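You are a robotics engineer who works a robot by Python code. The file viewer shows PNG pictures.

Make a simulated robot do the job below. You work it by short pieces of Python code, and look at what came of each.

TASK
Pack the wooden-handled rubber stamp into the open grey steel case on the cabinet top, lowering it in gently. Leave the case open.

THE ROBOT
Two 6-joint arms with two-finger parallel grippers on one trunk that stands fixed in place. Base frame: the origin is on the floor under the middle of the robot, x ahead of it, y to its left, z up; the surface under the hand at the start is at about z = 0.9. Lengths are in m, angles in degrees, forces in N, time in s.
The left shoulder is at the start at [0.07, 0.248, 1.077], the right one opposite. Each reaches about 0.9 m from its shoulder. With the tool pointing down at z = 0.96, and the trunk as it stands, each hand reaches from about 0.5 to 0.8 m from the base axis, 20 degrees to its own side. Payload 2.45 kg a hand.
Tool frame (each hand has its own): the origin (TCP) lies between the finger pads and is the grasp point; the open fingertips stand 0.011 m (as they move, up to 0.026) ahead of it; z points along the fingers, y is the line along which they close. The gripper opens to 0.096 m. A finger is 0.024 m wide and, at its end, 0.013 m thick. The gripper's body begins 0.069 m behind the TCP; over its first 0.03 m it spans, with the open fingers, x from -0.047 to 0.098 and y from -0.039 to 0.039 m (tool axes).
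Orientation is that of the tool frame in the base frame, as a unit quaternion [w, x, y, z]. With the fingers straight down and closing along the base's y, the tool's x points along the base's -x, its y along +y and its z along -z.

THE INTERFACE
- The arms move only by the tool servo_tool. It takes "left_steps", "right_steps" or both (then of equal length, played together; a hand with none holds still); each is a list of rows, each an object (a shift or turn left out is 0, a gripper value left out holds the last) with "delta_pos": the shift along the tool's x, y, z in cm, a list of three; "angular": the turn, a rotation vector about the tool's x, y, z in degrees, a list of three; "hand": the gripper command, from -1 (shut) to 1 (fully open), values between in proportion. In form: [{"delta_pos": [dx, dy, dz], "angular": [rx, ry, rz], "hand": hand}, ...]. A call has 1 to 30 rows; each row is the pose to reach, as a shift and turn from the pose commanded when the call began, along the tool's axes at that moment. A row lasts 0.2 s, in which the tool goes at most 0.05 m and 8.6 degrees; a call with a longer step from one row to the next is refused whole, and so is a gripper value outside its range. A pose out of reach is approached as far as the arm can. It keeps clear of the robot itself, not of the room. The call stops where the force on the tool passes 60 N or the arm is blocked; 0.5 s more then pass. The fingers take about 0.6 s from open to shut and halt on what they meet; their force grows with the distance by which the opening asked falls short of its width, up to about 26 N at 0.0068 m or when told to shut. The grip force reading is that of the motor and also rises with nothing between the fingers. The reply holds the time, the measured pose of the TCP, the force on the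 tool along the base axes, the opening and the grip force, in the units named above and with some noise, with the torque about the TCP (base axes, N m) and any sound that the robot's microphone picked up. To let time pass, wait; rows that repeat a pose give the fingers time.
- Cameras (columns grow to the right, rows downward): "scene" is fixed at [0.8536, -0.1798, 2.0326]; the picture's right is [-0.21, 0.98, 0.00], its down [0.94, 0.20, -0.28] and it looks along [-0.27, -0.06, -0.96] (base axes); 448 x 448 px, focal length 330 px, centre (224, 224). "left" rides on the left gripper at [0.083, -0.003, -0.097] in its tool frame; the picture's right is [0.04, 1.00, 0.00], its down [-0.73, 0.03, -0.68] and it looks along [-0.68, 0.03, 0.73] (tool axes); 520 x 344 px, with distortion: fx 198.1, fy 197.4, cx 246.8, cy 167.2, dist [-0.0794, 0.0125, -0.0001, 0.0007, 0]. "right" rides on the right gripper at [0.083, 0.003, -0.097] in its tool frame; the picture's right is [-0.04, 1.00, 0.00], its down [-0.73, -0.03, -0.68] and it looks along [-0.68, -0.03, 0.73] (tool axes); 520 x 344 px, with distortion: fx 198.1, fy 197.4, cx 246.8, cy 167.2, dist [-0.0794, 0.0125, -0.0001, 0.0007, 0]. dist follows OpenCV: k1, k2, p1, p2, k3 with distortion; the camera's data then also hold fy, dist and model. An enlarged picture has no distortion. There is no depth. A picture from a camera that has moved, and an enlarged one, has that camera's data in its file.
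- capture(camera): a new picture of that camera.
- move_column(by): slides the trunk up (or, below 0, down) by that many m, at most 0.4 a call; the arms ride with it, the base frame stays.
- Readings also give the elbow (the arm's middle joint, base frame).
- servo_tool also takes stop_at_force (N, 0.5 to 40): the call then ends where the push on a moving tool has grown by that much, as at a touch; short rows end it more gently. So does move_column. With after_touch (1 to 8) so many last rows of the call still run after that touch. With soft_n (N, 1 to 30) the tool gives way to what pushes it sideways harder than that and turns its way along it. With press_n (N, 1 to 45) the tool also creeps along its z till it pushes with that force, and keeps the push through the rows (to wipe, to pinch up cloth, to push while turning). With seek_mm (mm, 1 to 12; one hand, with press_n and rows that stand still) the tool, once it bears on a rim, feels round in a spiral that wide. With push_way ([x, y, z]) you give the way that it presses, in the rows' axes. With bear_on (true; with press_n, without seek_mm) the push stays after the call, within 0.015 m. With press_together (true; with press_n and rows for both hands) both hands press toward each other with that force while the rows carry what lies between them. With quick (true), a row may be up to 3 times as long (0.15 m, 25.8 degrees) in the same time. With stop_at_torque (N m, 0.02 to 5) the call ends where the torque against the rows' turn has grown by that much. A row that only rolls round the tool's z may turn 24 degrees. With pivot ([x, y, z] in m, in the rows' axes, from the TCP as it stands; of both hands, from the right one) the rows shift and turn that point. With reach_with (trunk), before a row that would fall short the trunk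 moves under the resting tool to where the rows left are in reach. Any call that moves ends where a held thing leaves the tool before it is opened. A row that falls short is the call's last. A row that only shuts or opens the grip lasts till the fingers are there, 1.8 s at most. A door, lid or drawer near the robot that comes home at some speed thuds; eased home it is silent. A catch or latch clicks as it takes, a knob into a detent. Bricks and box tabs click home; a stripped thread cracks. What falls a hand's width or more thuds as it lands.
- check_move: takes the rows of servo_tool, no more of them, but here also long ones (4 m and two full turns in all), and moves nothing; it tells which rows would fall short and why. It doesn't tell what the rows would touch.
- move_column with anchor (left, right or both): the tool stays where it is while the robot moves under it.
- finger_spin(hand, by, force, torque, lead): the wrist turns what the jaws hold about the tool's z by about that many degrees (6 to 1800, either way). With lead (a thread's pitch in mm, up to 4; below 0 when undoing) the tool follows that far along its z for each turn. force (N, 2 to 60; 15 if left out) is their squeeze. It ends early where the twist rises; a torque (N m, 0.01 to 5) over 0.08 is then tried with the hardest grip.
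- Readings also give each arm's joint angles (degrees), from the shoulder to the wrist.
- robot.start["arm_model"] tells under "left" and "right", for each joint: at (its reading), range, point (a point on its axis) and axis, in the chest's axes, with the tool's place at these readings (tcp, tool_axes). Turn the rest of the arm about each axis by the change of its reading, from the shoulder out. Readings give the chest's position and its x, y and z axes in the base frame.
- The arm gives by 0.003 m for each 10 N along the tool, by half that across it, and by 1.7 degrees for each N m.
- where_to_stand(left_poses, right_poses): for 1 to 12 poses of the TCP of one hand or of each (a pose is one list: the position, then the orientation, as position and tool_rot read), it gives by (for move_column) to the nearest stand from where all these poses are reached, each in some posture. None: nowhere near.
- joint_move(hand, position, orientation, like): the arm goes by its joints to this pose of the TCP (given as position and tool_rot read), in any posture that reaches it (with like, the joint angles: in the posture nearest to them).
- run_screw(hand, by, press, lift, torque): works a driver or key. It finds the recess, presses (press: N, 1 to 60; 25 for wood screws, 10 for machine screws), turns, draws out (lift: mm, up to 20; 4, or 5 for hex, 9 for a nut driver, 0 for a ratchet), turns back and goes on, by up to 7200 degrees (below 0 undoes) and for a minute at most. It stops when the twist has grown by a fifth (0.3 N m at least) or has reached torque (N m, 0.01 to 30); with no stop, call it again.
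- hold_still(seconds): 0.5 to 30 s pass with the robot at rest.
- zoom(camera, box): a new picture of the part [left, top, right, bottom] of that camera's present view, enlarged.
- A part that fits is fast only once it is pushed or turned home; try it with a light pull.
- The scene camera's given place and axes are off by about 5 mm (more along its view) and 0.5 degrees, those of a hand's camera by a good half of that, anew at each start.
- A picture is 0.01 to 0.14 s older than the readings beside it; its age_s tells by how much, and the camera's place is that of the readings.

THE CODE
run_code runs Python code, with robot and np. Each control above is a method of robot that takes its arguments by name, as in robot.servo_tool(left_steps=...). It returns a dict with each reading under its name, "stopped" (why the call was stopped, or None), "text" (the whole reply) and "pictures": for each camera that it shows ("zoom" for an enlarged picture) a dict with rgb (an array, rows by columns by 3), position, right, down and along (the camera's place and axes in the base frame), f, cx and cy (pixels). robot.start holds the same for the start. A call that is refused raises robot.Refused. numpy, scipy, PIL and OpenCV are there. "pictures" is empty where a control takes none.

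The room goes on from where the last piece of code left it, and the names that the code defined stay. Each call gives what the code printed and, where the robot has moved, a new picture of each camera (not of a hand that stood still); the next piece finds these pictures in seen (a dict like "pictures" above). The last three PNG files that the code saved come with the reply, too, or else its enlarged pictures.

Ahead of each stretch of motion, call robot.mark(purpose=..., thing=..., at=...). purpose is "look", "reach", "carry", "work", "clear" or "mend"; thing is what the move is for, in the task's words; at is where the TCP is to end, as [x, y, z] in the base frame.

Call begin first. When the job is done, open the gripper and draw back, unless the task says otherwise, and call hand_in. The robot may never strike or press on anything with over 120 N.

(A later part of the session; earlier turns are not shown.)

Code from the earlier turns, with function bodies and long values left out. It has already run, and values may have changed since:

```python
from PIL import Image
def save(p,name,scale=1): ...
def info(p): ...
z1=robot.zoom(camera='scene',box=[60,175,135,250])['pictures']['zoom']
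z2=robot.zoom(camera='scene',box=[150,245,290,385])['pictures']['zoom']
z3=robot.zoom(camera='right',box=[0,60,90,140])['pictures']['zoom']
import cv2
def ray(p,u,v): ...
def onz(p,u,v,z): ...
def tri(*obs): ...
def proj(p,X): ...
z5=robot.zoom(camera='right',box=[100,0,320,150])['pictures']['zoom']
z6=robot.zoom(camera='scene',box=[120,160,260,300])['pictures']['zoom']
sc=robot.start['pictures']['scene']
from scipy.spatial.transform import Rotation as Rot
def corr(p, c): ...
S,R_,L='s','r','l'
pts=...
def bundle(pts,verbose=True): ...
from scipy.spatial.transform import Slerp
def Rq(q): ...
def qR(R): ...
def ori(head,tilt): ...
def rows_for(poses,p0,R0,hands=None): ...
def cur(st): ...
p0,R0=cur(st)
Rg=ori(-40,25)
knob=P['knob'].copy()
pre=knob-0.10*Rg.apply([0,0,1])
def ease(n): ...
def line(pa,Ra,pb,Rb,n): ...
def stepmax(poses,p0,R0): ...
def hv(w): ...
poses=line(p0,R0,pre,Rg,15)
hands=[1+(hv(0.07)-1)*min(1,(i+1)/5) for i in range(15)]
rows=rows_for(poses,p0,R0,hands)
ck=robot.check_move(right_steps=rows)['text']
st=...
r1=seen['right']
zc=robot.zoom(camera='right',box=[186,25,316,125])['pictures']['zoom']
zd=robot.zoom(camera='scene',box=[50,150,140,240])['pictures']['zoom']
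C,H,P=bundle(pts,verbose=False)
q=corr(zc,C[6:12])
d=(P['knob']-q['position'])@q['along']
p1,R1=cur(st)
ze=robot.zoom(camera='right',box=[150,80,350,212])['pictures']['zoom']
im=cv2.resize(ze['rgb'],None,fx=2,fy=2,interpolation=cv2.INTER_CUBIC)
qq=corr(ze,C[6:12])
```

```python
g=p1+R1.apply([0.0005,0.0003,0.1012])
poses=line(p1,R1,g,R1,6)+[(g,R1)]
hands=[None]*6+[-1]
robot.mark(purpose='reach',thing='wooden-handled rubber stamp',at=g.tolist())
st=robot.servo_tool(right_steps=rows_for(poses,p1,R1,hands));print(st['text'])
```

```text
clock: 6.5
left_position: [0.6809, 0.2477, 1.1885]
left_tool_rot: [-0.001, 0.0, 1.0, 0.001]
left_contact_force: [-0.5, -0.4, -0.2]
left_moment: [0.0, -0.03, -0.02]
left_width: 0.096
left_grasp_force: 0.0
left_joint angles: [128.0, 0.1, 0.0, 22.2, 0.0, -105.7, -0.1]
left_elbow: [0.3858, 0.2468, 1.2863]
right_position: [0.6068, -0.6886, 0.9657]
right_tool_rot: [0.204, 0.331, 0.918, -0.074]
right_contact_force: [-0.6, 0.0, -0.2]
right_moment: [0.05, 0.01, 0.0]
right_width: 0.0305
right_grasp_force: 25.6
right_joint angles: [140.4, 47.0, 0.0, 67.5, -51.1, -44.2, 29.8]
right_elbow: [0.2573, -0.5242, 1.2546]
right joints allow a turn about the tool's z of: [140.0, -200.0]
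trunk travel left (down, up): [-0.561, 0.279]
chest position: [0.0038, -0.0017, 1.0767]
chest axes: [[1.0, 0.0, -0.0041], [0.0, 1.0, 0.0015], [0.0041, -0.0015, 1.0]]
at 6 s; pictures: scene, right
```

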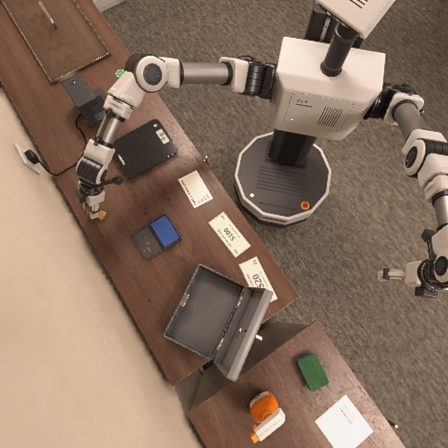

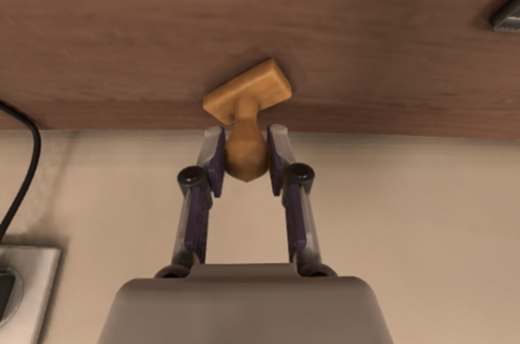

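```python
from math import comb
rg=seen['right']
p2,R2=cur(st); zgrasp=p2[2]
def bez(ctrl,n):
    ctrl=np.array(ctrl);m=len(ctrl)-1;t=np.linspace(0,1,600)
    B=sum(comb(m,i)*np.outer(t**i*(1-t)**(m-i),ctrl[i]) for i in range(m+1))
    s=np.r_[0,np.cumsum(np.linalg.norm(np.diff(B,axis=0),axis=1))]
    e=ease(n)
    return np.array([np.interp(e*s[-1],s,B[:,k]) for k in range(3)]).T,e
near=(P['r1']+P['r2'])/2; ax=((P['r3']+P['r4'])/2-near); ax[2]=0; ax/=np.linalg.norm(ax)
place=near+0.085*ax+0.002*np.array([ax[1],-ax[0],0]); place[2]=zgrasp+0.003
above=place.copy(); above[2]=1.055
Rp=Rot.from_euler('z',26.6,degrees=True)*R2
ctrl=[p2,p2+[-0.005,0.005,0.13],p2+[0.02,0.08,0.12],above+[-0.05,-0.15,0.03],above+[0,-0.02,0.03],above]
n=22
pp,e=bez(ctrl,n)
sl=Slerp([0,1],Rot.concatenate([R2,Rp]))
poses=[(p,sl(float(np.clip((k-0.06)/0.9,0,1)))) for p,k in zip(pp,e)]
print(pp,stepmax(poses,p2,R2))
rows=rows_for(poses,p2,R2)
ck=robot.check_move(right_steps=rows)['text'];print(ck)
if 'every row is in reach' in ck:
    robot.mark(purpose='carry',thing='wooden-handled rubber stamp',at=place.tolist())
    st=robot.servo_tool(right_steps=rows);print(st['text'])
```

```text
[[ 0.6067 -0.6884  0.9691]
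 [ 0.6064 -0.6877  0.979 ]
 [ 0.6064 -0.6856  0.9945]
 [ 0.6076 -0.6799  1.0145]
 [ 0.6118 -0.6674  1.036 ]
 [ 0.6206 -0.6462  1.0538]
 [ 0.6332 -0.6189  1.0658]
 [ 0.6481 -0.5881  1.0733]
 [ 0.6645 -0.5553  1.0779]
 [ 0.6817 -0.5213  1.0807]
 [ 0.6993 -0.4866  1.0822]
 [ 0.7169 -0.4519  1.0827]
 [ 0.7341 -0.4178  1.0825]
 [ 0.7504 -0.3847  1.0817]
 [ 0.7657 -0.3531  1.0803]
 [ 0.7794 -0.3238  1.0784]
 [ 0.7913 -0.2973  1.0759]
 [ 0.8011 -0.2741  1.0725]
 [ 0.8084 -0.2551  1.0683]
 [ 0.8129 -0.241   1.0631]
 [ 0.8147 -0.233   1.0576]
 [ 0.8149 -0.2308  1.055 ]] (np.float64(0.03888830432512074), np.float64(2.0096001335670852))
every row is in reach
clock: 8.2
left_position: [0.6806, 0.2446, 1.19]
left_tool_rot: [-0.001, 0.0, 1.0, 0.002]
left_contact_force: [-0.1, -0.9, 0.3]
left_moment: [0.05, -0.01, 0.03]
left_width: 0.096
left_grasp_force: 0.0
left_joint angles: [128.0, 0.0, 0.0, 22.2, 0.0, -105.7, 0.0]
left_elbow: [0.3847, 0.2494, 1.2859]
right_position: [0.6152, -0.6595, 1.0457]
right_tool_rot: [0.206, 0.31, 0.925, -0.07]
right_contact_force: [-0.1, 0.4, 0.1]
right_moment: [0.0, 0.0, 0.03]
right_width: 0.0001
right_grasp_force: 21.1
right_joint angles: [146.3, 41.9, 0.0, 66.1, -46.5, -51.8, 26.1]
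right_elbow: [0.2529, -0.4976, 1.2918]
right joints allow a turn about the tool's z of: [140.0, -190.0]
trunk travel left (down, up): [-0.561, 0.279]
chest position: [0.0042, -0.0026, 1.077]
chest axes: [[1.0, 0.0, -0.0042], [0.0, 1.0, 0.0033], [0.0042, -0.0033, 1.0]]
stopped in row 7 (right hand): the held thing left the tool; the commanded pose is now the measured one
at 8 s; pictures: scene, right
```

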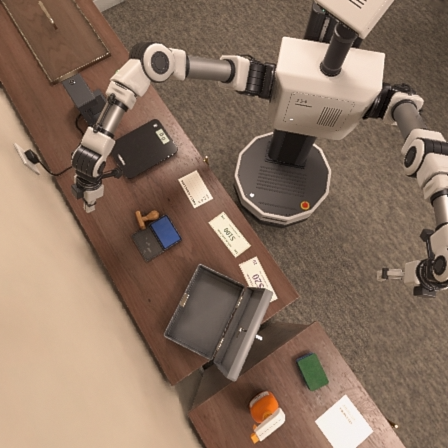

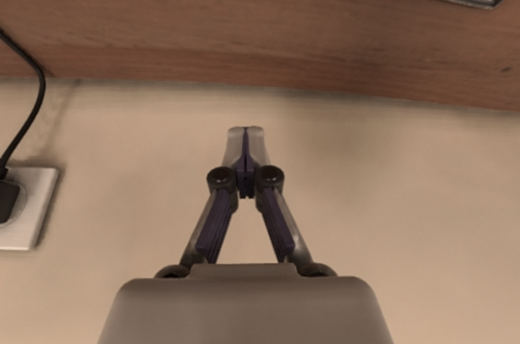

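```python
zf=robot.zoom(camera='scene',box=[115,190,190,265])['pictures']['zoom']
zg=robot.zoom(camera='scene',box=[120,160,260,300])['pictures']['zoom']
save(zf,'zf.png',2);
a=np.hstack([z6['rgb'],zg['rgb']]);Image.fromarray(a).resize((1344,672),Image.LANCZOS).save('zg.png')
im=Image.fromarray(rg['rgb']).crop((170,40,330,220)).resize((800,900),Image.LANCZOS);im.save('rg.png')
```

```text
at 8 s; pictures: zf.png, zg.png, rg.png
```

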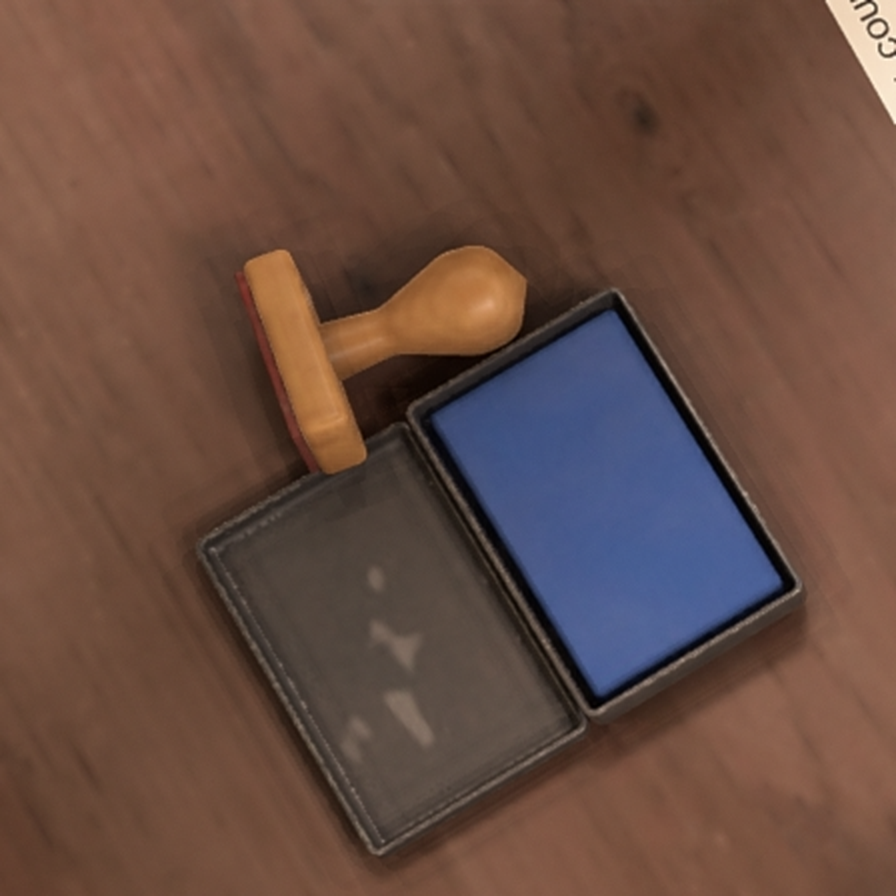

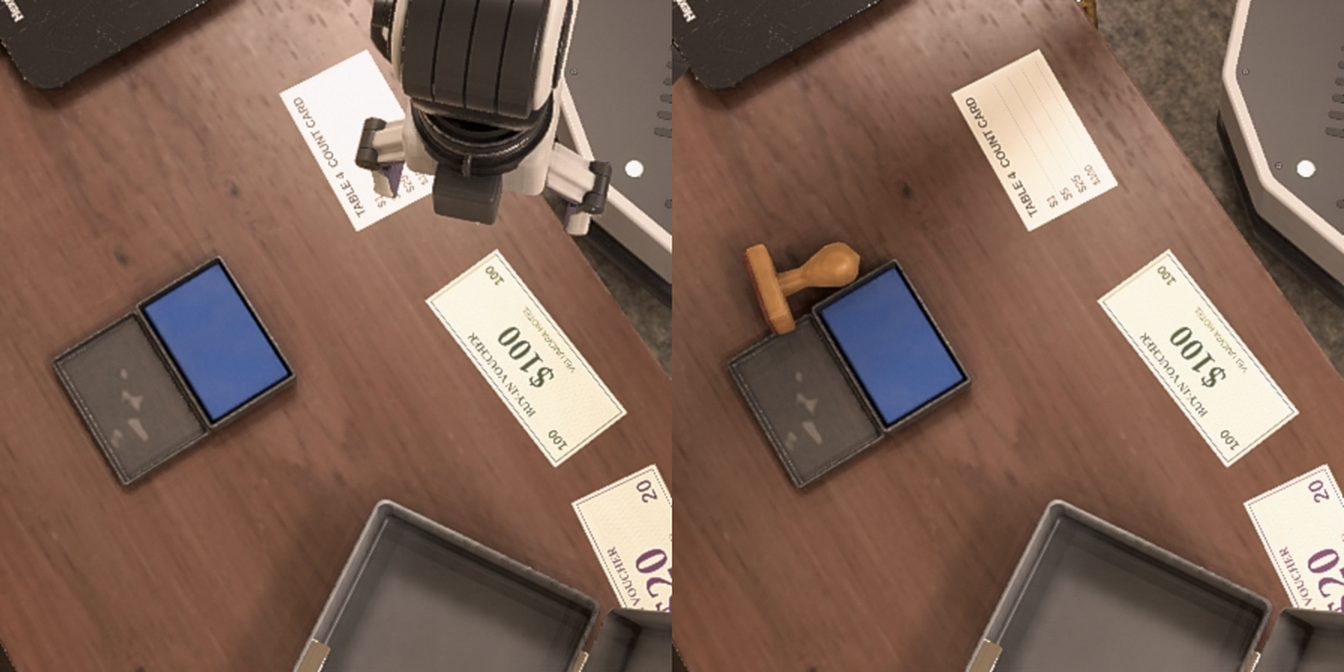

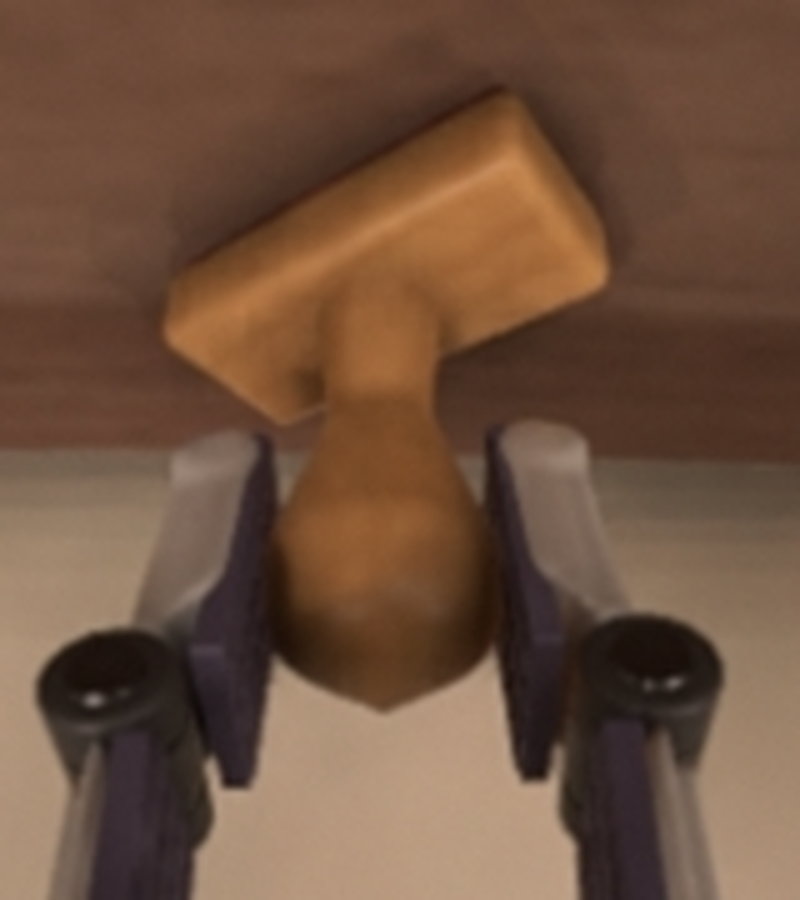

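```python
q=corr(zc,C[6:12])
for z in (0.920,0.923):
    cs_=[onz(q,u/2,v/2,z) for u,v in [(593,128),(678,262),(399,421),(299,318)]]
    print(z,cs_,[np.linalg.norm(cs_[i]-cs_[(i+1)%4]) for i in range(4)],np.mean(cs_,0))
qg=corr(rg,C[6:12])
def rgp(u,v): return (170+u/5-0.4,40+v/5-0.4)
for nm,a,b in [('s1',(593,128),(515,152)),('s2',(678,262),(608,280)),('s3',(399,421),(288,423)),('s4',(299,318),(165,335)),('s1low',(595,78),(512,93))]:
    print(nm,tri((q,a[0]/2,a[1]/2),(qg,*rgp(*b))))
qf=corr(zf,C[:6])
print('ball',onz(qf,472/2,300/2,H+0.0156))
for nm,uv,z in [('A',(245,264),0.027),('B',(290,250),0.027),('C',(348,408),0.035),('D',(302,424),0.035),('Cl',(367,460),0.008),('Dl',(322,474),0.008),('neck0',(332,350),0.017),('tip',(527,281),0.0156)]:
    print(nm,onz(qf,uv[0]/2,uv[1]/2,H+z))
for nm,uv,z in [('lidA',(198,545),0.006),('lidB',(405,423),0.006),('lidC',(587,728),0.006),('lidD',(376,855),0.006),('padA',(408,408),0.012),('padB',(617,290),0.012),('padC',(802,587),0.012)]:
    print(nm,onz(qf,uv[0]/2,uv[1]/2,H+z))
# pad height from start pictures
q5=corr(z5,C[6:12]);q6=corr(z6,C[:6])
for nm,a,b in [('padB',(219,257),(141,222)),('padC',(295,377),(322,354)),('lidA',(52,362),(66,397)),('lidD',(125,485),(224,488)),('lidB',(135,312),(97,322))]:
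    print(nm,tri((q6,a[0]/1.5,a[1]/1.5),(q5,b[0]/1.5,b[1]/1.5)))
```

```text
0.92 [array([ 0.5974, -0.6568,  0.92  ]), array([ 0.6251, -0.6602,  0.92  ]), array([ 0.6174, -0.719 ,  0.92  ]), array([ 0.5893, -0.7152,  0.92  ])] [np.float64(0.027930805535446898), np.float64(0.05930737207529526), np.float64(0.028322645505303504), np.float64(0.05894561883641308)] [ 0.6073 -0.6878  0.92  ]
0.923 [array([ 0.5957, -0.6557,  0.923 ]), array([ 0.6229, -0.659 ,  0.923 ]), array([ 0.6153, -0.7169,  0.923 ]), array([ 0.5877, -0.7131,  0.923 ])] [np.float64(0.027489408164425796), np.float64(0.0583701231268902), np.float64(0.0278750557911244), np.float64(0.05801408676317645)] [ 0.6054 -0.6862  0.923 ]
s1 (array([ 0.6031, -0.661 ,  0.9099]), [0.0003026535638359169, 0.0003026535638357888])
s2 (array([ 0.6308, -0.6635,  0.9122]), [9.327376419898418e-05, 9.327376419870399e-05])
s3 (array([ 0.6183, -0.7206,  0.9181]), [0.000453158952494969, 0.00045315895249479593])
s4 (array([ 0.5889, -0.716 ,  0.9191]), [0.0009334490080197378, 0.0009334490080196964])
s1low (array([ 0.6036, -0.6605,  0.8981]), [0.0005477452788284994, 0.000547745278828542])
ball [ 0.5719 -0.4843  0.9219]
A [ 0.5777 -0.5486  0.9333]
B [ 0.5709 -0.537   0.9333]
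C [ 0.6154 -0.5053  0.9413]
D [ 0.6226 -0.5169  0.9413]
Cl [ 0.6235 -0.5037  0.9143]
Dl [ 0.6303 -0.5155  0.9143]
neck0 [ 0.5954 -0.5199  0.9233]
tip [ 0.563  -0.47    0.9219]
lidA [ 0.6579 -0.5456  0.9123]
lidB [ 0.61   -0.4964  0.9123]
lidC [ 0.6871 -0.4213  0.9123]
lidD [ 0.735  -0.4709  0.9123]
padA [ 0.6067 -0.495   0.9183]
padB [ 0.5593 -0.4442  0.9183]
padC [ 0.6353 -0.3697  0.9183]
padB (array([ 0.5573, -0.4487,  0.9187]), [0.0004272280141659183, 0.000427228014165877])
padC (array([ 0.6334, -0.3726,  0.9158]), [0.00027592741980812585, 0.00027592741980813913])
lidA (array([ 0.6574, -0.5489,  0.9112]), [0.0002084718132351027, 0.00020847181323488569])
lidD (array([ 0.7334, -0.4731,  0.9098]), [0.00036531719956542363, 0.00036531719956535327])
lidB (array([ 0.6092, -0.4994,  0.9163]), [0.0013193385117758378, 0.001319338511776213])
at 8 s; pictures: none, as the robot has not moved
```

```python
def ori2(head,roll,tilt):
    return Rot.from_euler('z',head,degrees=True)*Rot.from_euler('x',roll,degrees=True)*Rot.from_euler('y',180-tilt,degrees=True)
p3,R3=cur(st)
Rg2=ori2(-55,6,23)
g2=np.array([0.5945,-0.5237,0.937])
pre2=g2-0.085*Rg2.apply([0,0,1])
Rp2=ori2(-13.4,0,23)
pl=near+0.086*ax+0.002*np.array([ax[1],-ax[0],0]); pl[2]=0.936
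way=[(pre2,Rg2),(g2,Rg2),(g2+[0,0,0.08],Rg2),(pl+[0,0,0.085],Rp2),(pl,Rp2)]
print(pre2,robot.check_move(right_steps=rows_for(way,p3,R3))['text'])
n=8
poses=line(p3,R3,pre2,Rg2,n)
hands=[-1+(hv(0.086)+1)*min(1,(i+1)/4) for i in range(n)]
print(stepmax(poses,p3,R3))
rows=rows_for(poses,p3,R3,hands)
ck=robot.check_move(right_steps=rows)['text'];print(ck)
if 'every row is in reach' in ck:
    robot.mark(purpose='mend',thing='wooden-handled rubber stamp',at=g2.tolist())
    st=robot.servo_tool(right_steps=rows);print(st['text'])
```

```text
[ 0.5688 -0.5012  1.0148] every row is in reach
(np.float64(0.03081697222612212), np.float64(3.4772278046256373))
every row is in reach
clock: 10.5
left_position: [0.6808, 0.2485, 1.1884]
left_tool_rot: [-0.002, 0.0, 1.0, 0.001]
left_contact_force: [0.2, -0.1, 0.2]
left_moment: [-0.01, 0.01, 0.03]
left_width: 0.096
left_grasp_force: 0.1
left_joint angles: [128.0, 0.0, 0.0, 22.2, 0.0, -105.7, 0.0]
left_elbow: [0.3847, 0.2494, 1.2859]
right_position: [0.5688, -0.5, 1.0144]
right_tool_rot: [0.203, 0.462, 0.862, -0.048]
right_contact_force: [0.2, -0.2, -0.4]
right_moment: [0.03, 0.01, -0.02]
right_width: 0.0859
right_grasp_force: 0.0
right_joint angles: [156.2, 33.6, 0.0, 100.3, -62.7, -44.2, 79.8]
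right_elbow: [0.227, -0.4572, 1.3508]
right joints allow a turn about the tool's z of: [90.0, -250.0]
trunk travel left (down, up): [-0.561, 0.279]
chest position: [0.0054, -0.0016, 1.0769]
chest axes: [[1.0, 0.0, -0.0041], [0.0, 1.0, 0.0012], [0.0041, -0.0012, 1.0]]
at 10 s; pictures: scene, right
```

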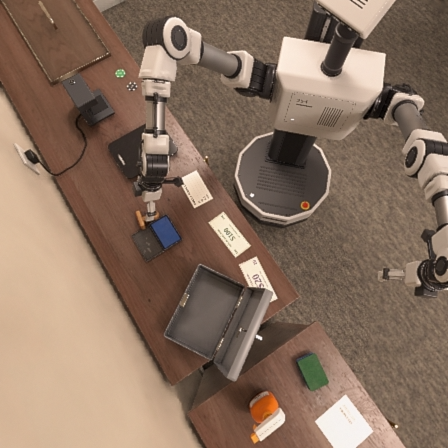

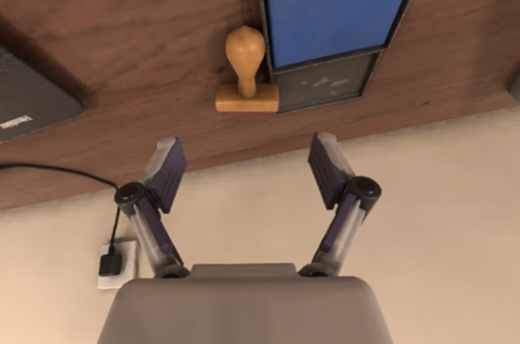

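```python
r4=seen['right']
zh=robot.zoom(camera='right',box=[175,18,335,124])['pictures']['zoom']
save(zh,'zh.png',2)
im=Image.fromarray(zf['rgb']).crop((100,105,280,255)).resize((1080,900),Image.LANCZOS);im.save('zf2.png')
```

```text
at 10 s; pictures: zh.png, zf2.png
```

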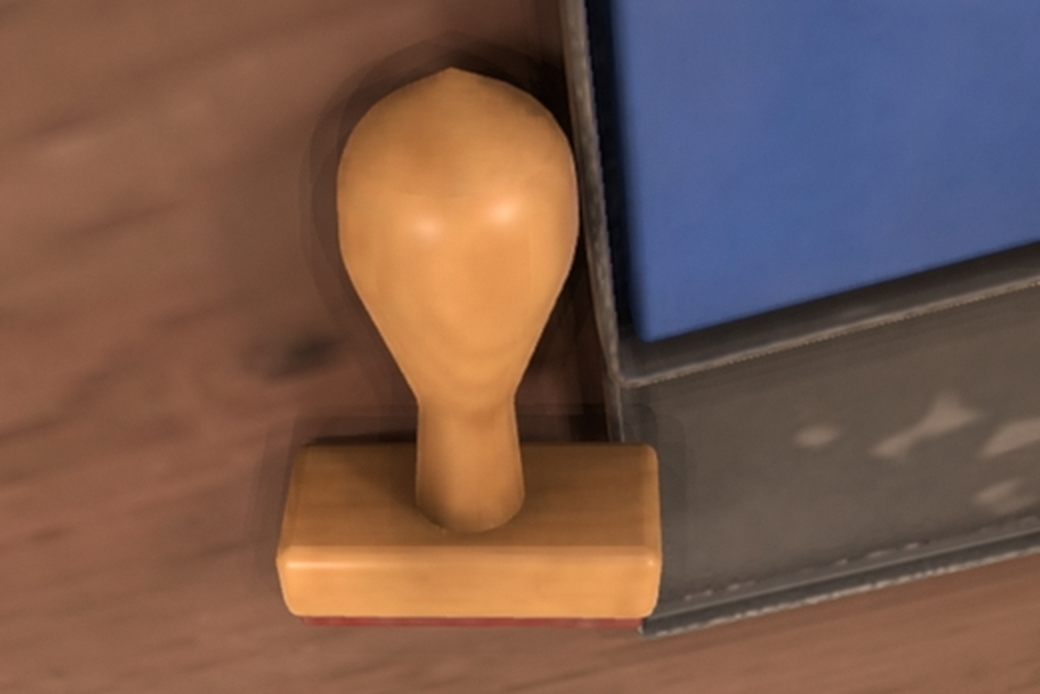

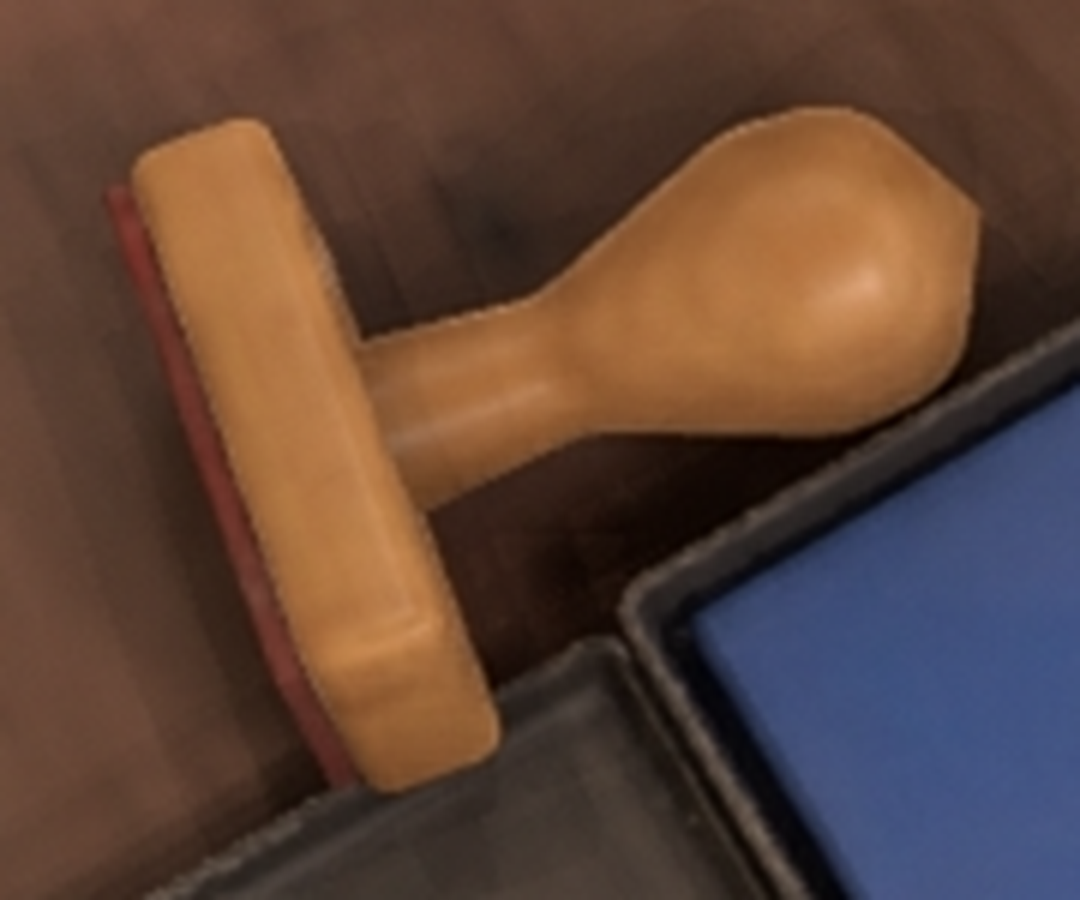

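```python
qh=corr(zh,C[6:12]); qf=corr(zf,C[:6])
def f2(u,v): return (100+u/6-0.42,105+v/6-0.42)
K={}
for nm,a,b in [('A',(137,162),(288,612)),('B',(262,120),(279,556)),('C',(432,620),(659,553)),('D',(320,668),(655,613)),('Cl',(497,748),(654,447)),('tip',(980,208),(451,68)),('ball',(808,268),(458,195)),('padcorner',(690,617),(646,341))]:
    K[nm],e=tri((qf,*f2(*a)),(qh,b[0]/2,b[1]/2));print(nm,K[nm],e)
u=(K['C']+K['D']-K['A']-K['B'])/2; print(np.linalg.norm(u),np.degrees(np.arctan2(u[1],u[0])),np.degrees(np.arcsin(u[2]/np.linalg.norm(u))))
top=(K['A']+K['B']+K['C']+K['D'])/4; print(top)
p4,R4=cur(st)
for k in K: print(k,R4.inv().apply(K[k]-p4))
print('u in tool',R4.inv().apply(u/np.linalg.norm(u)))
```

```text
A [ 0.5774 -0.5489  0.9336] [0.0002860532759185613, 0.0002860532759186595]
B [ 0.5707 -0.5382  0.933 ] [0.00012323039666042697, 0.00012323039666021043]
C [ 0.6188 -0.5043  0.9431] [0.0011941796344743562, 0.001194179634474433]
D [ 0.6258 -0.5133  0.9451] [0.0007198794992388662, 0.0007198794992390197]
Cl [ 0.624  -0.5032  0.9178] [0.0002230070308857163, 0.0002230070308856596]
tip [ 0.562  -0.4702  0.9199] [0.0008620613273871317, 0.0008620613273873166]
ball [ 0.5714 -0.4845  0.9182] [0.0019118849155705423, 0.0019118849155707201]
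padcorner [ 0.608  -0.4875  0.9197] [0.0005405784946896682, 0.0005405784946896617]
0.06039955822822361 35.74869096656025 10.267180685764565
[ 0.5982 -0.5262  0.9387]
A [-0.0103 -0.0292  0.0896]
B [ 0.0014 -0.0287  0.0852]
C [0.0002 0.0309 0.0815]
D [-0.011   0.0317  0.0843]
Cl [0.0085 0.0331 0.1059]
tip [0.0638 0.0015 0.0762]
ball [0.0487 0.0009 0.0844]
padcorner [0.0278 0.0291 0.0951]
u in tool [-0.0155  0.9971 -0.0741]
at 10 s; pictures: none, as the robot has not moved
```

```python
Rg2=ori2(-54.5,8.5,23)
hdir=np.array([np.cos(np.radians(125.5)),np.sin(np.radians(125.5)),0])
g2=top+0.003*hdir-0.0007*Rg2.apply([0,1,0])+[0,0,-0.0002]
print(g2,R4.inv().apply(g2-p4))
poses=line(p4,R4,g2,Rg2,7)+[(g2,Rg2)]
hands=[None]*7+[-1]
robot.mark(purpose='mend',thing='wooden-handled rubber stamp',at=g2.tolist())
st=robot.servo_tool(right_steps=rows_for(poses,p4,R4,hands));print(st['text'])
```

```text
[ 0.5959 -0.5241  0.9384] [-0.0021  0.0004  0.0842]
clock: 13.1
left_position: [0.6809, 0.2488, 1.1884]
left_tool_rot: [-0.002, 0.0, 1.0, 0.001]
left_contact_force: [0.0, -0.1, 1.0]
left_moment: [-0.01, 0.02, 0.02]
left_width: 0.096
left_grasp_force: 0.0
left_joint angles: [128.0, 0.0, 0.0, 22.2, 0.0, -105.7, 0.0]
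left_elbow: [0.384, 0.249, 1.283]
right_position: [0.597, -0.5225, 0.9395]
right_tool_rot: [0.208, 0.461, 0.862, -0.028]
right_contact_force: [-0.5, -0.4, 1.0]
right_moment: [0.01, -0.02, -0.01]
right_width: 0.0619
right_grasp_force: 25.8
right_joint angles: [145.7, 36.7, 0.0, 95.9, -67.1, -35.1, 81.4]
right_elbow: [0.2658, -0.4731, 1.3046]
right joints allow a turn about the tool's z of: [90.0, -250.0]
trunk travel left (down, up): [-0.561, 0.279]
chest position: [0.0055, -0.0015, 1.0769]
chest axes: [[1.0, 0.0, -0.0042], [0.0, 1.0, 0.0011], [0.0042, -0.0011, 1.0]]
at 13 s; pictures: scene, right
```

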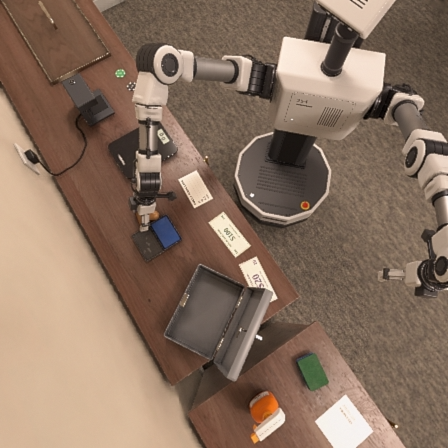

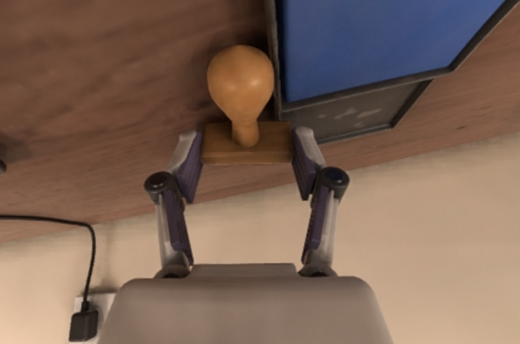

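```python
r5=seen['right']
zi=robot.zoom(camera='right',box=[150,90,345,219])['pictures']['zoom']
zj=robot.zoom(camera='scene',box=[115,190,190,265])['pictures']['zoom']
save(zi,'zi.png',2);save(zj,'zj.png',2)
```

```text
at 13 s; pictures: zi.png, zj.png
```

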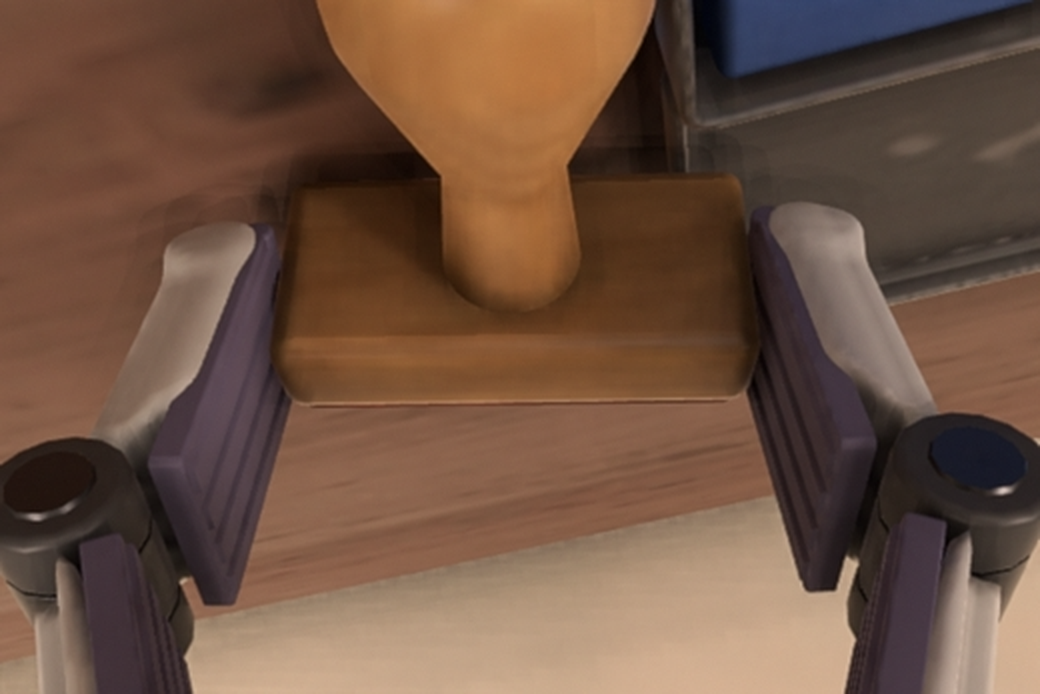

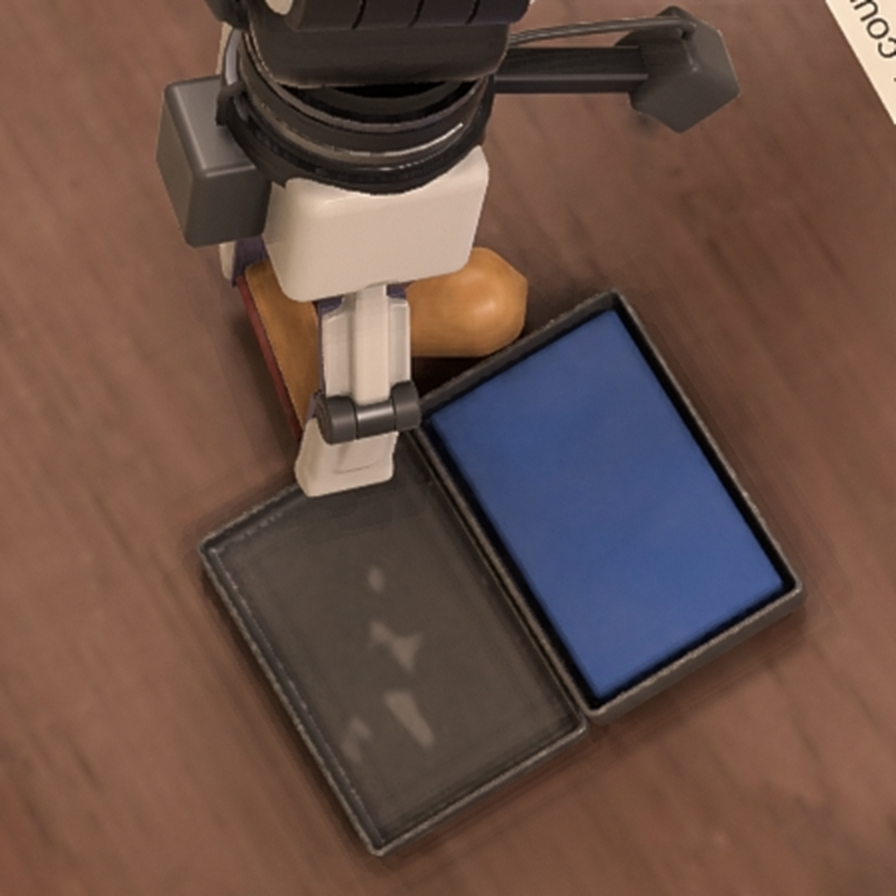

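```python
p5,R5=cur(st)
Rp2=ori2(-13.4,0,23)
pl=near+0.087*ax+0.001*np.array([ax[1],-ax[0],0]); pl[2]=0.937
above=pl.copy(); above[2]=1.012
ctrl=[p5,p5+[-0.004,-0.003,0.10],p5+[0.02,0.03,0.11],above+[-0.06,-0.10,0.03],above+[0,-0.015,0.03],above]
n=20
pp,e=bez(ctrl,n)
sl=Slerp([0,1],Rot.concatenate([R5,Rp2]))
poses=[(p,sl(float(np.clip((k-0.06)/0.88,0,1)))) for p,k in zip(pp,e)]
print(pp,stepmax(poses,p5,R5))
rows=rows_for(poses,p5,R5)
ck=robot.check_move(right_steps=rows+rows_for([(pl,Rp2)],p5,R5))['text'];print(ck)
if 'every row is in reach' in ck:
    robot.mark(purpose='carry',thing='wooden-handled rubber stamp',at=pl.tolist())
    st=robot.servo_tool(right_steps=rows);print(st['text'])
```

```text
[[ 0.5969 -0.5226  0.9426]
 [ 0.5967 -0.5226  0.9516]
 [ 0.5969 -0.522   0.9658]
 [ 0.5991 -0.5189  0.9841]
 [ 0.6058 -0.5101  1.0036]
 [ 0.6187 -0.494   1.019 ]
 [ 0.6354 -0.4732  1.0288]
 [ 0.6542 -0.4501  1.0347]
 [ 0.6741 -0.4256  1.0381]
 [ 0.6944 -0.4005  1.0398]
 [ 0.7146 -0.3752  1.0404]
 [ 0.7343 -0.3503  1.04  ]
 [ 0.753  -0.3263  1.0389]
 [ 0.7702 -0.3037  1.037 ]
 [ 0.7854 -0.283   1.0344]
 [ 0.7983 -0.2647  1.0309]
 [ 0.8082 -0.2495  1.0263]
 [ 0.8144 -0.2382  1.0206]
 [ 0.8168 -0.232   1.0147]
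 [ 0.817  -0.2303  1.012 ]] (np.float64(0.03236385325731782), np.float64(3.5657471010468993))
every row is in reach
clock: 18.0
left_position: [0.6817, 0.2487, 1.1878]
left_tool_rot: [-0.001, 0.0, 1.0, -0.001]
left_contact_force: [0.6, -0.4, -0.3]
left_moment: [0.0, 0.0, -0.01]
left_width: 0.096
left_grasp_force: 0.1
left_joint angles: [128.3, 0.0, 0.0, 22.6, 0.0, -105.6, 0.0]
left_elbow: [0.3855, 0.2485, 1.2857]
right_position: [0.8172, -0.2319, 1.0115]
right_tool_rot: [0.2, 0.114, 0.973, -0.022]
right_contact_force: [0.9, -0.4, -0.7]
right_moment: [-0.01, 0.0, 0.01]
right_width: 0.0619
right_grasp_force: 25.6
right_joint angles: [116.7, -3.1, 0.0, 34.4, -5.7, -59.7, 18.4]
right_elbow: [0.4228, -0.229, 1.2177]
right joints allow a turn about the tool's z of: [150.0, -190.0]
trunk travel left (down, up): [-0.561, 0.279]
chest position: [0.0067, -0.0006, 1.077]
chest axes: [[1.0, 0.0, -0.0052], [0.0, 1.0, -0.0001], [0.0052, 0.0001, 1.0]]
at 18 s; pictures: scene, right
```

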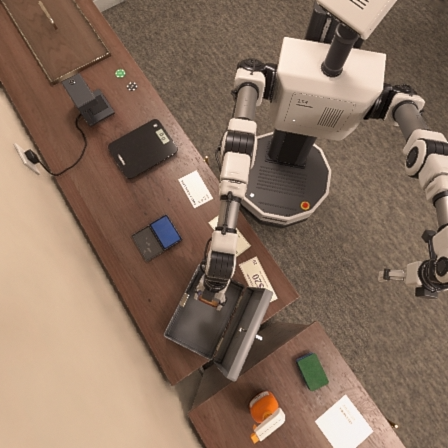

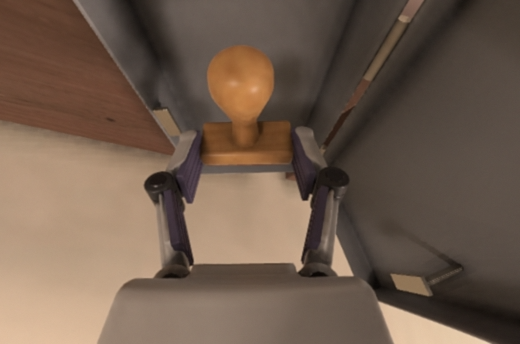

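```python
r6=seen['right']; p6,R6=cur(st)
zk=robot.zoom(camera='scene',box=[150,245,290,385])['pictures']['zoom']
def overlay(p,c,segs,name,s=2):
    im=cv2.resize(p['rgb'],None,fx=s,fy=s,interpolation=cv2.INTER_CUBIC); q=corr(p,c)
    for (a,b,col) in segs:
        for t in np.linspace(0,1,25):
            X=np.array(a)*(1-t)+np.array(b)*t
            v=X-q['position']
            if v@q['along']<0.45*np.linalg.norm(v): continue
            u=proj(q,X)*s; cv2.circle(im,(int(u[0]),int(u[1])),1,col,-1)
    Image.fromarray(im).save(name)
rim=[P[k] for k in ('r1','r2','r3','r4')]
segs=[(rim[i],rim[(i+1)%4],(0,255,0)) for i in range(4)]
Rl=ori2(-13.4,0,18.5)
land=np.array([p6[0],p6[1],0.938])-0.004*ax
Kt={k:R5.inv().apply(K[k]-p5) for k in K if k!='padcorner'}
W={k:land+Rl.apply(v) for k,v in Kt.items()}
for k in W: print(k,W[k],'from near wall',(W[k]-near)@ax)
segs+=[(W['A'],W['D'],(255,0,0)),(W['B'],W['C'],(255,0,0)),((W['B']+W['C'])/2,W['tip'],(255,0,0))]
overlay(r6,C[6:12],segs,'o1.png');overlay(zk,C[:6],segs,'o2.png')
zs=np.r_[np.linspace(p6[2],0.9505,14)[1:],[0.9475,0.9455],np.arange(0.944,0.9305,-0.0012)]
sl=Slerp([0,1],Rot.concatenate([R6,Rl]))
poses=[]
for i,z in enumerate(zs):
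    k=min(1,(i+1)/14); p=p6+(land-p6)*k; p[2]=z; poses.append((p,sl(k)))
rows=rows_for(poses,p6,R6); print(len(rows),robot.check_move(right_steps=rows)['text'])
```

```text
A [ 0.8157 -0.2642  0.9359] from near wall 0.0935435515048407
B [ 0.8036 -0.2606  0.9362] from near wall 0.08100300918813566
C [ 0.8178 -0.2027  0.9377] from near wall 0.08127584414882183
D [ 0.8291 -0.2046  0.9387] from near wall 0.09277560147601148
Cl [ 0.8182 -0.2016  0.9118] from near wall 0.08145486636745908
tip [ 0.7506 -0.2171  0.9232] from near wall 0.01927478772865029
ball [ 0.7669 -0.2219  0.9203] from near wall 0.03626229392034876
27 every row is in reach
at 18 s; pictures: scene, o1.png, o2.png
```

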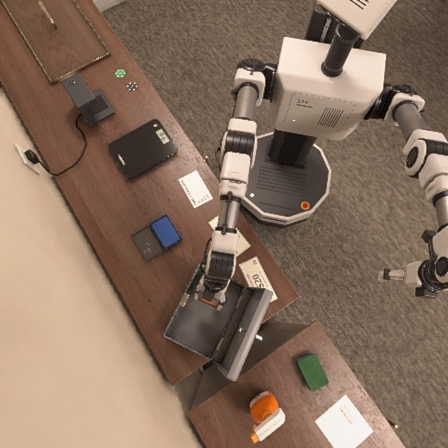

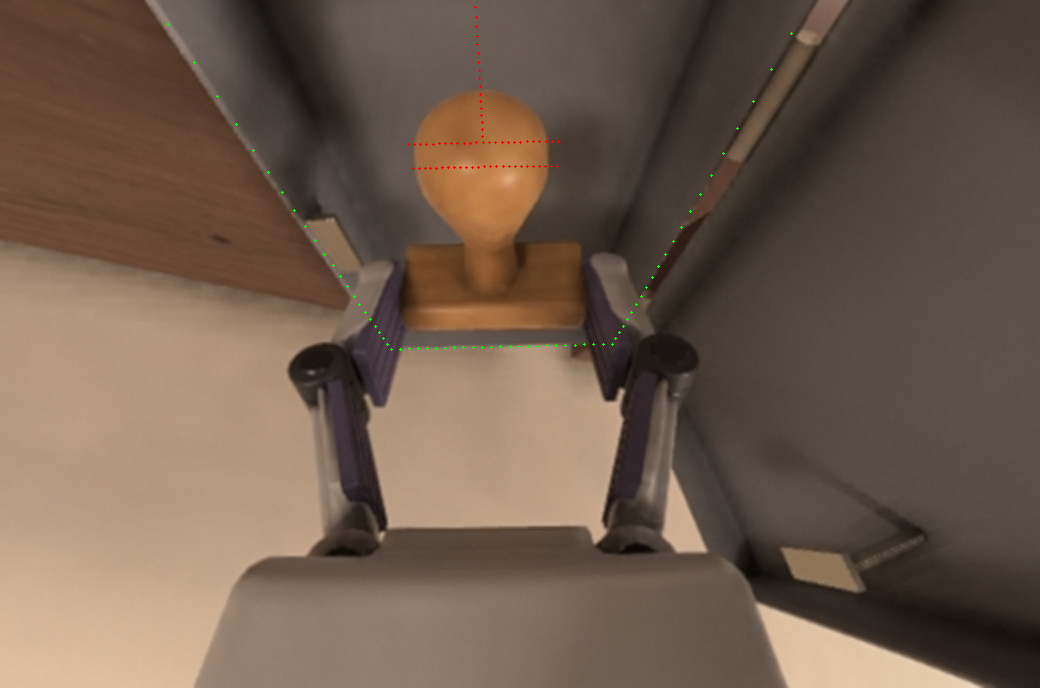

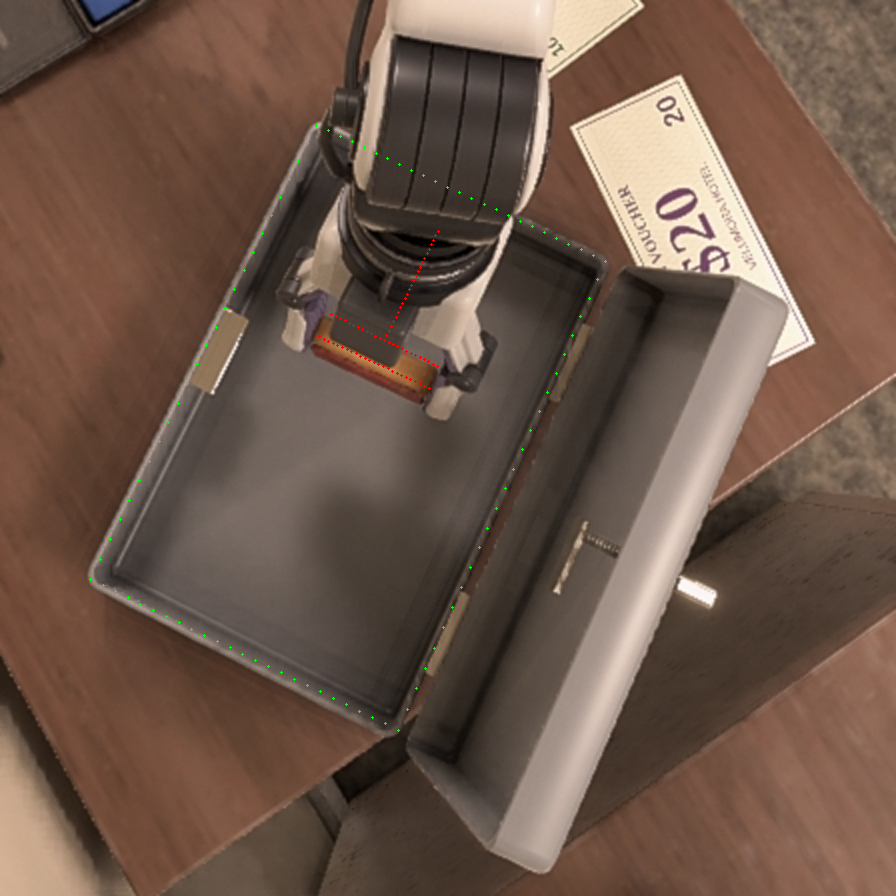

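```python
robot.mark(purpose='carry',thing='wooden-handled rubber stamp',at=land.tolist())
st=robot.servo_tool(right_steps=rows,stop_at_force=2.5);print(st['text'])
```

```text
clock: 23.1
left_position: [0.6817, 0.2487, 1.1877]
left_tool_rot: [-0.001, 0.0, 1.0, -0.001]
left_contact_force: [-0.9, 0.1, 0.7]
left_moment: [0.01, 0.01, -0.01]
left_width: 0.096
left_grasp_force: 0.0
left_joint angles: [128.3, 0.0, 0.0, 22.6, 0.0, -105.5, 0.0]
left_elbow: [0.3855, 0.2485, 1.2857]
right_position: [0.8127, -0.2323, 0.9391]
right_tool_rot: [0.161, 0.115, 0.98, -0.021]
right_contact_force: [-0.2, 0.5, 0.2]
right_moment: [0.03, 0.01, -0.04]
right_width: 0.0619
right_grasp_force: 25.7
right_joint angles: [110.5, -2.9, 0.0, 33.4, -5.1, -58.9, 18.3]
right_elbow: [0.4308, -0.23, 1.1777]
right joints allow a turn about the tool's z of: [150.0, -190.0]
trunk travel left (down, up): [-0.561, 0.279]
chest position: [0.0067, -0.0006, 1.0769]
chest axes: [[1.0, 0.0, -0.0053], [0.0, 1.0, -0.0001], [0.0053, 0.0001, 1.0]]
stopped in row 23 (right hand): the force on the tool changed by as much as was asked; the commanded pose now lies on the row's line, as far along as the tool got
at 23 s; pictures: scene, right
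```

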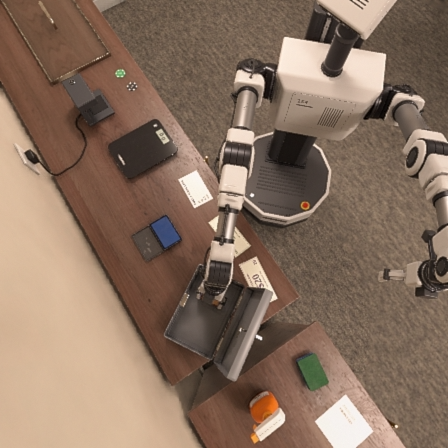

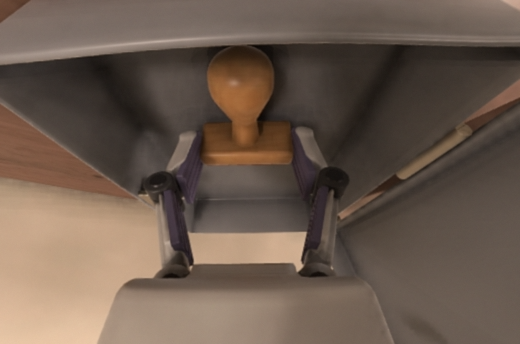

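```python
p7,R7=cur(st)
end=p7-0.16*ax+[0,-0.02,0.19]
ctrl=[p7,p7-0.012*ax+[0,0,0.09],p7-0.06*ax+[0,-0.005,0.15],end]
n=11
pp,e=bez(ctrl,n)
poses=[(p7,R7)]+[(p,R7) for p in pp]
hands=[hv(0.078)]+[hv(0.078) if p[2]<1.02 else 1.0 for p in pp]
rows=rows_for(poses,p7,R7,hands)
print(pp,stepmax(poses,p7,R7))
ck=robot.check_move(right_steps=rows)['text'];print(ck)
if 'every row is in reach' in ck:
    robot.mark(purpose='clear',thing='wooden-handled rubber stamp',at=end.tolist())
    st=robot.servo_tool(right_steps=rows);print(st['text'])
```

```text
[[ 0.8119 -0.2321  0.9451]
 [ 0.809  -0.2315  0.9614]
 [ 0.8027 -0.2304  0.9854]
 [ 0.7916 -0.2288  1.0139]
 [ 0.7743 -0.2266  1.0433]
 [ 0.7514 -0.224   1.07  ]
 [ 0.7253 -0.2213  1.092 ]
 [ 0.6996 -0.2189  1.1085]
 [ 0.6777 -0.2169  1.1199]
 [ 0.6627 -0.2156  1.1268]
 [ 0.6571 -0.2151  1.1291]] (np.float64(0.03531242613173339), np.float64(0.0))
every row is in reach
clock: 26.8
left_position: [0.6813, 0.2488, 1.1876]
left_tool_rot: [0.0, 0.0, 1.0, -0.001]
left_contact_force: [-0.1, -0.5, -0.3]
left_moment: [0.01, -0.02, 0.03]
left_width: 0.096
left_grasp_force: 0.1
left_joint angles: [128.1, 0.0, 0.0, 22.3, 0.0, -105.6, 0.0]
left_elbow: [0.3872, 0.248, 1.2839]
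right_position: [0.658, -0.2129, 1.1312]
right_tool_rot: [0.16, 0.115, 0.98, -0.019]
right_contact_force: [-0.1, -0.2, 0.2]
right_moment: [0.0, 0.03, 0.04]
right_width: 0.0961
right_grasp_force: 0.1
right_joint angles: [150.5, -6.0, 0.0, 76.6, -0.1, -55.8, 17.3]
right_elbow: [0.2829, -0.2063, 1.3853]
right joints allow a turn about the tool's z of: [150.0, -190.0]
trunk travel left (down, up): [-0.561, 0.279]
chest position: [0.0058, 0.0015, 1.0759]
chest axes: [[1.0, 0.0, -0.0045], [0.0, 1.0, -0.0002], [0.0045, 0.0002, 1.0]]
at 27 s; pictures: scene, right
```

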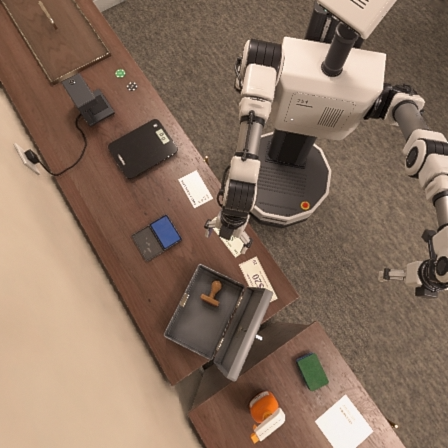

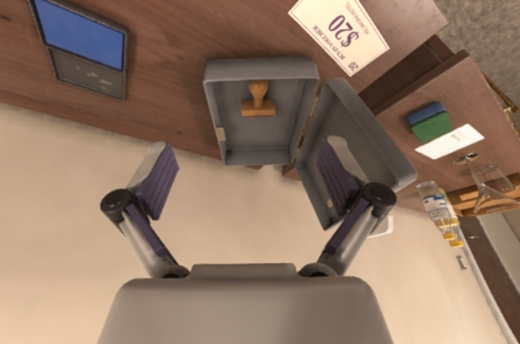

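```python
zm=robot.zoom(camera='scene',box=[150,245,290,385])['pictures']['zoom']
Image.fromarray(np.hstack([z2['rgb'],zm['rgb']])).resize((1344,672),Image.LANCZOS).save('e1.png')
Image.fromarray(np.hstack([sc['rgb'],seen['scene']['rgb']])).resize((1344,672),Image.LANCZOS).save('e2.png')
print(onz(corr(z6,C[:6]),219/1.5,257/1.5,0.918),onz(corr(zj,C[:6]),617/2,290/2,0.918))
```

```text
[ 0.5573 -0.4485  0.918 ] [ 0.5592 -0.4443  0.918 ]
at 27 s; pictures: e1.png, e2.png
```

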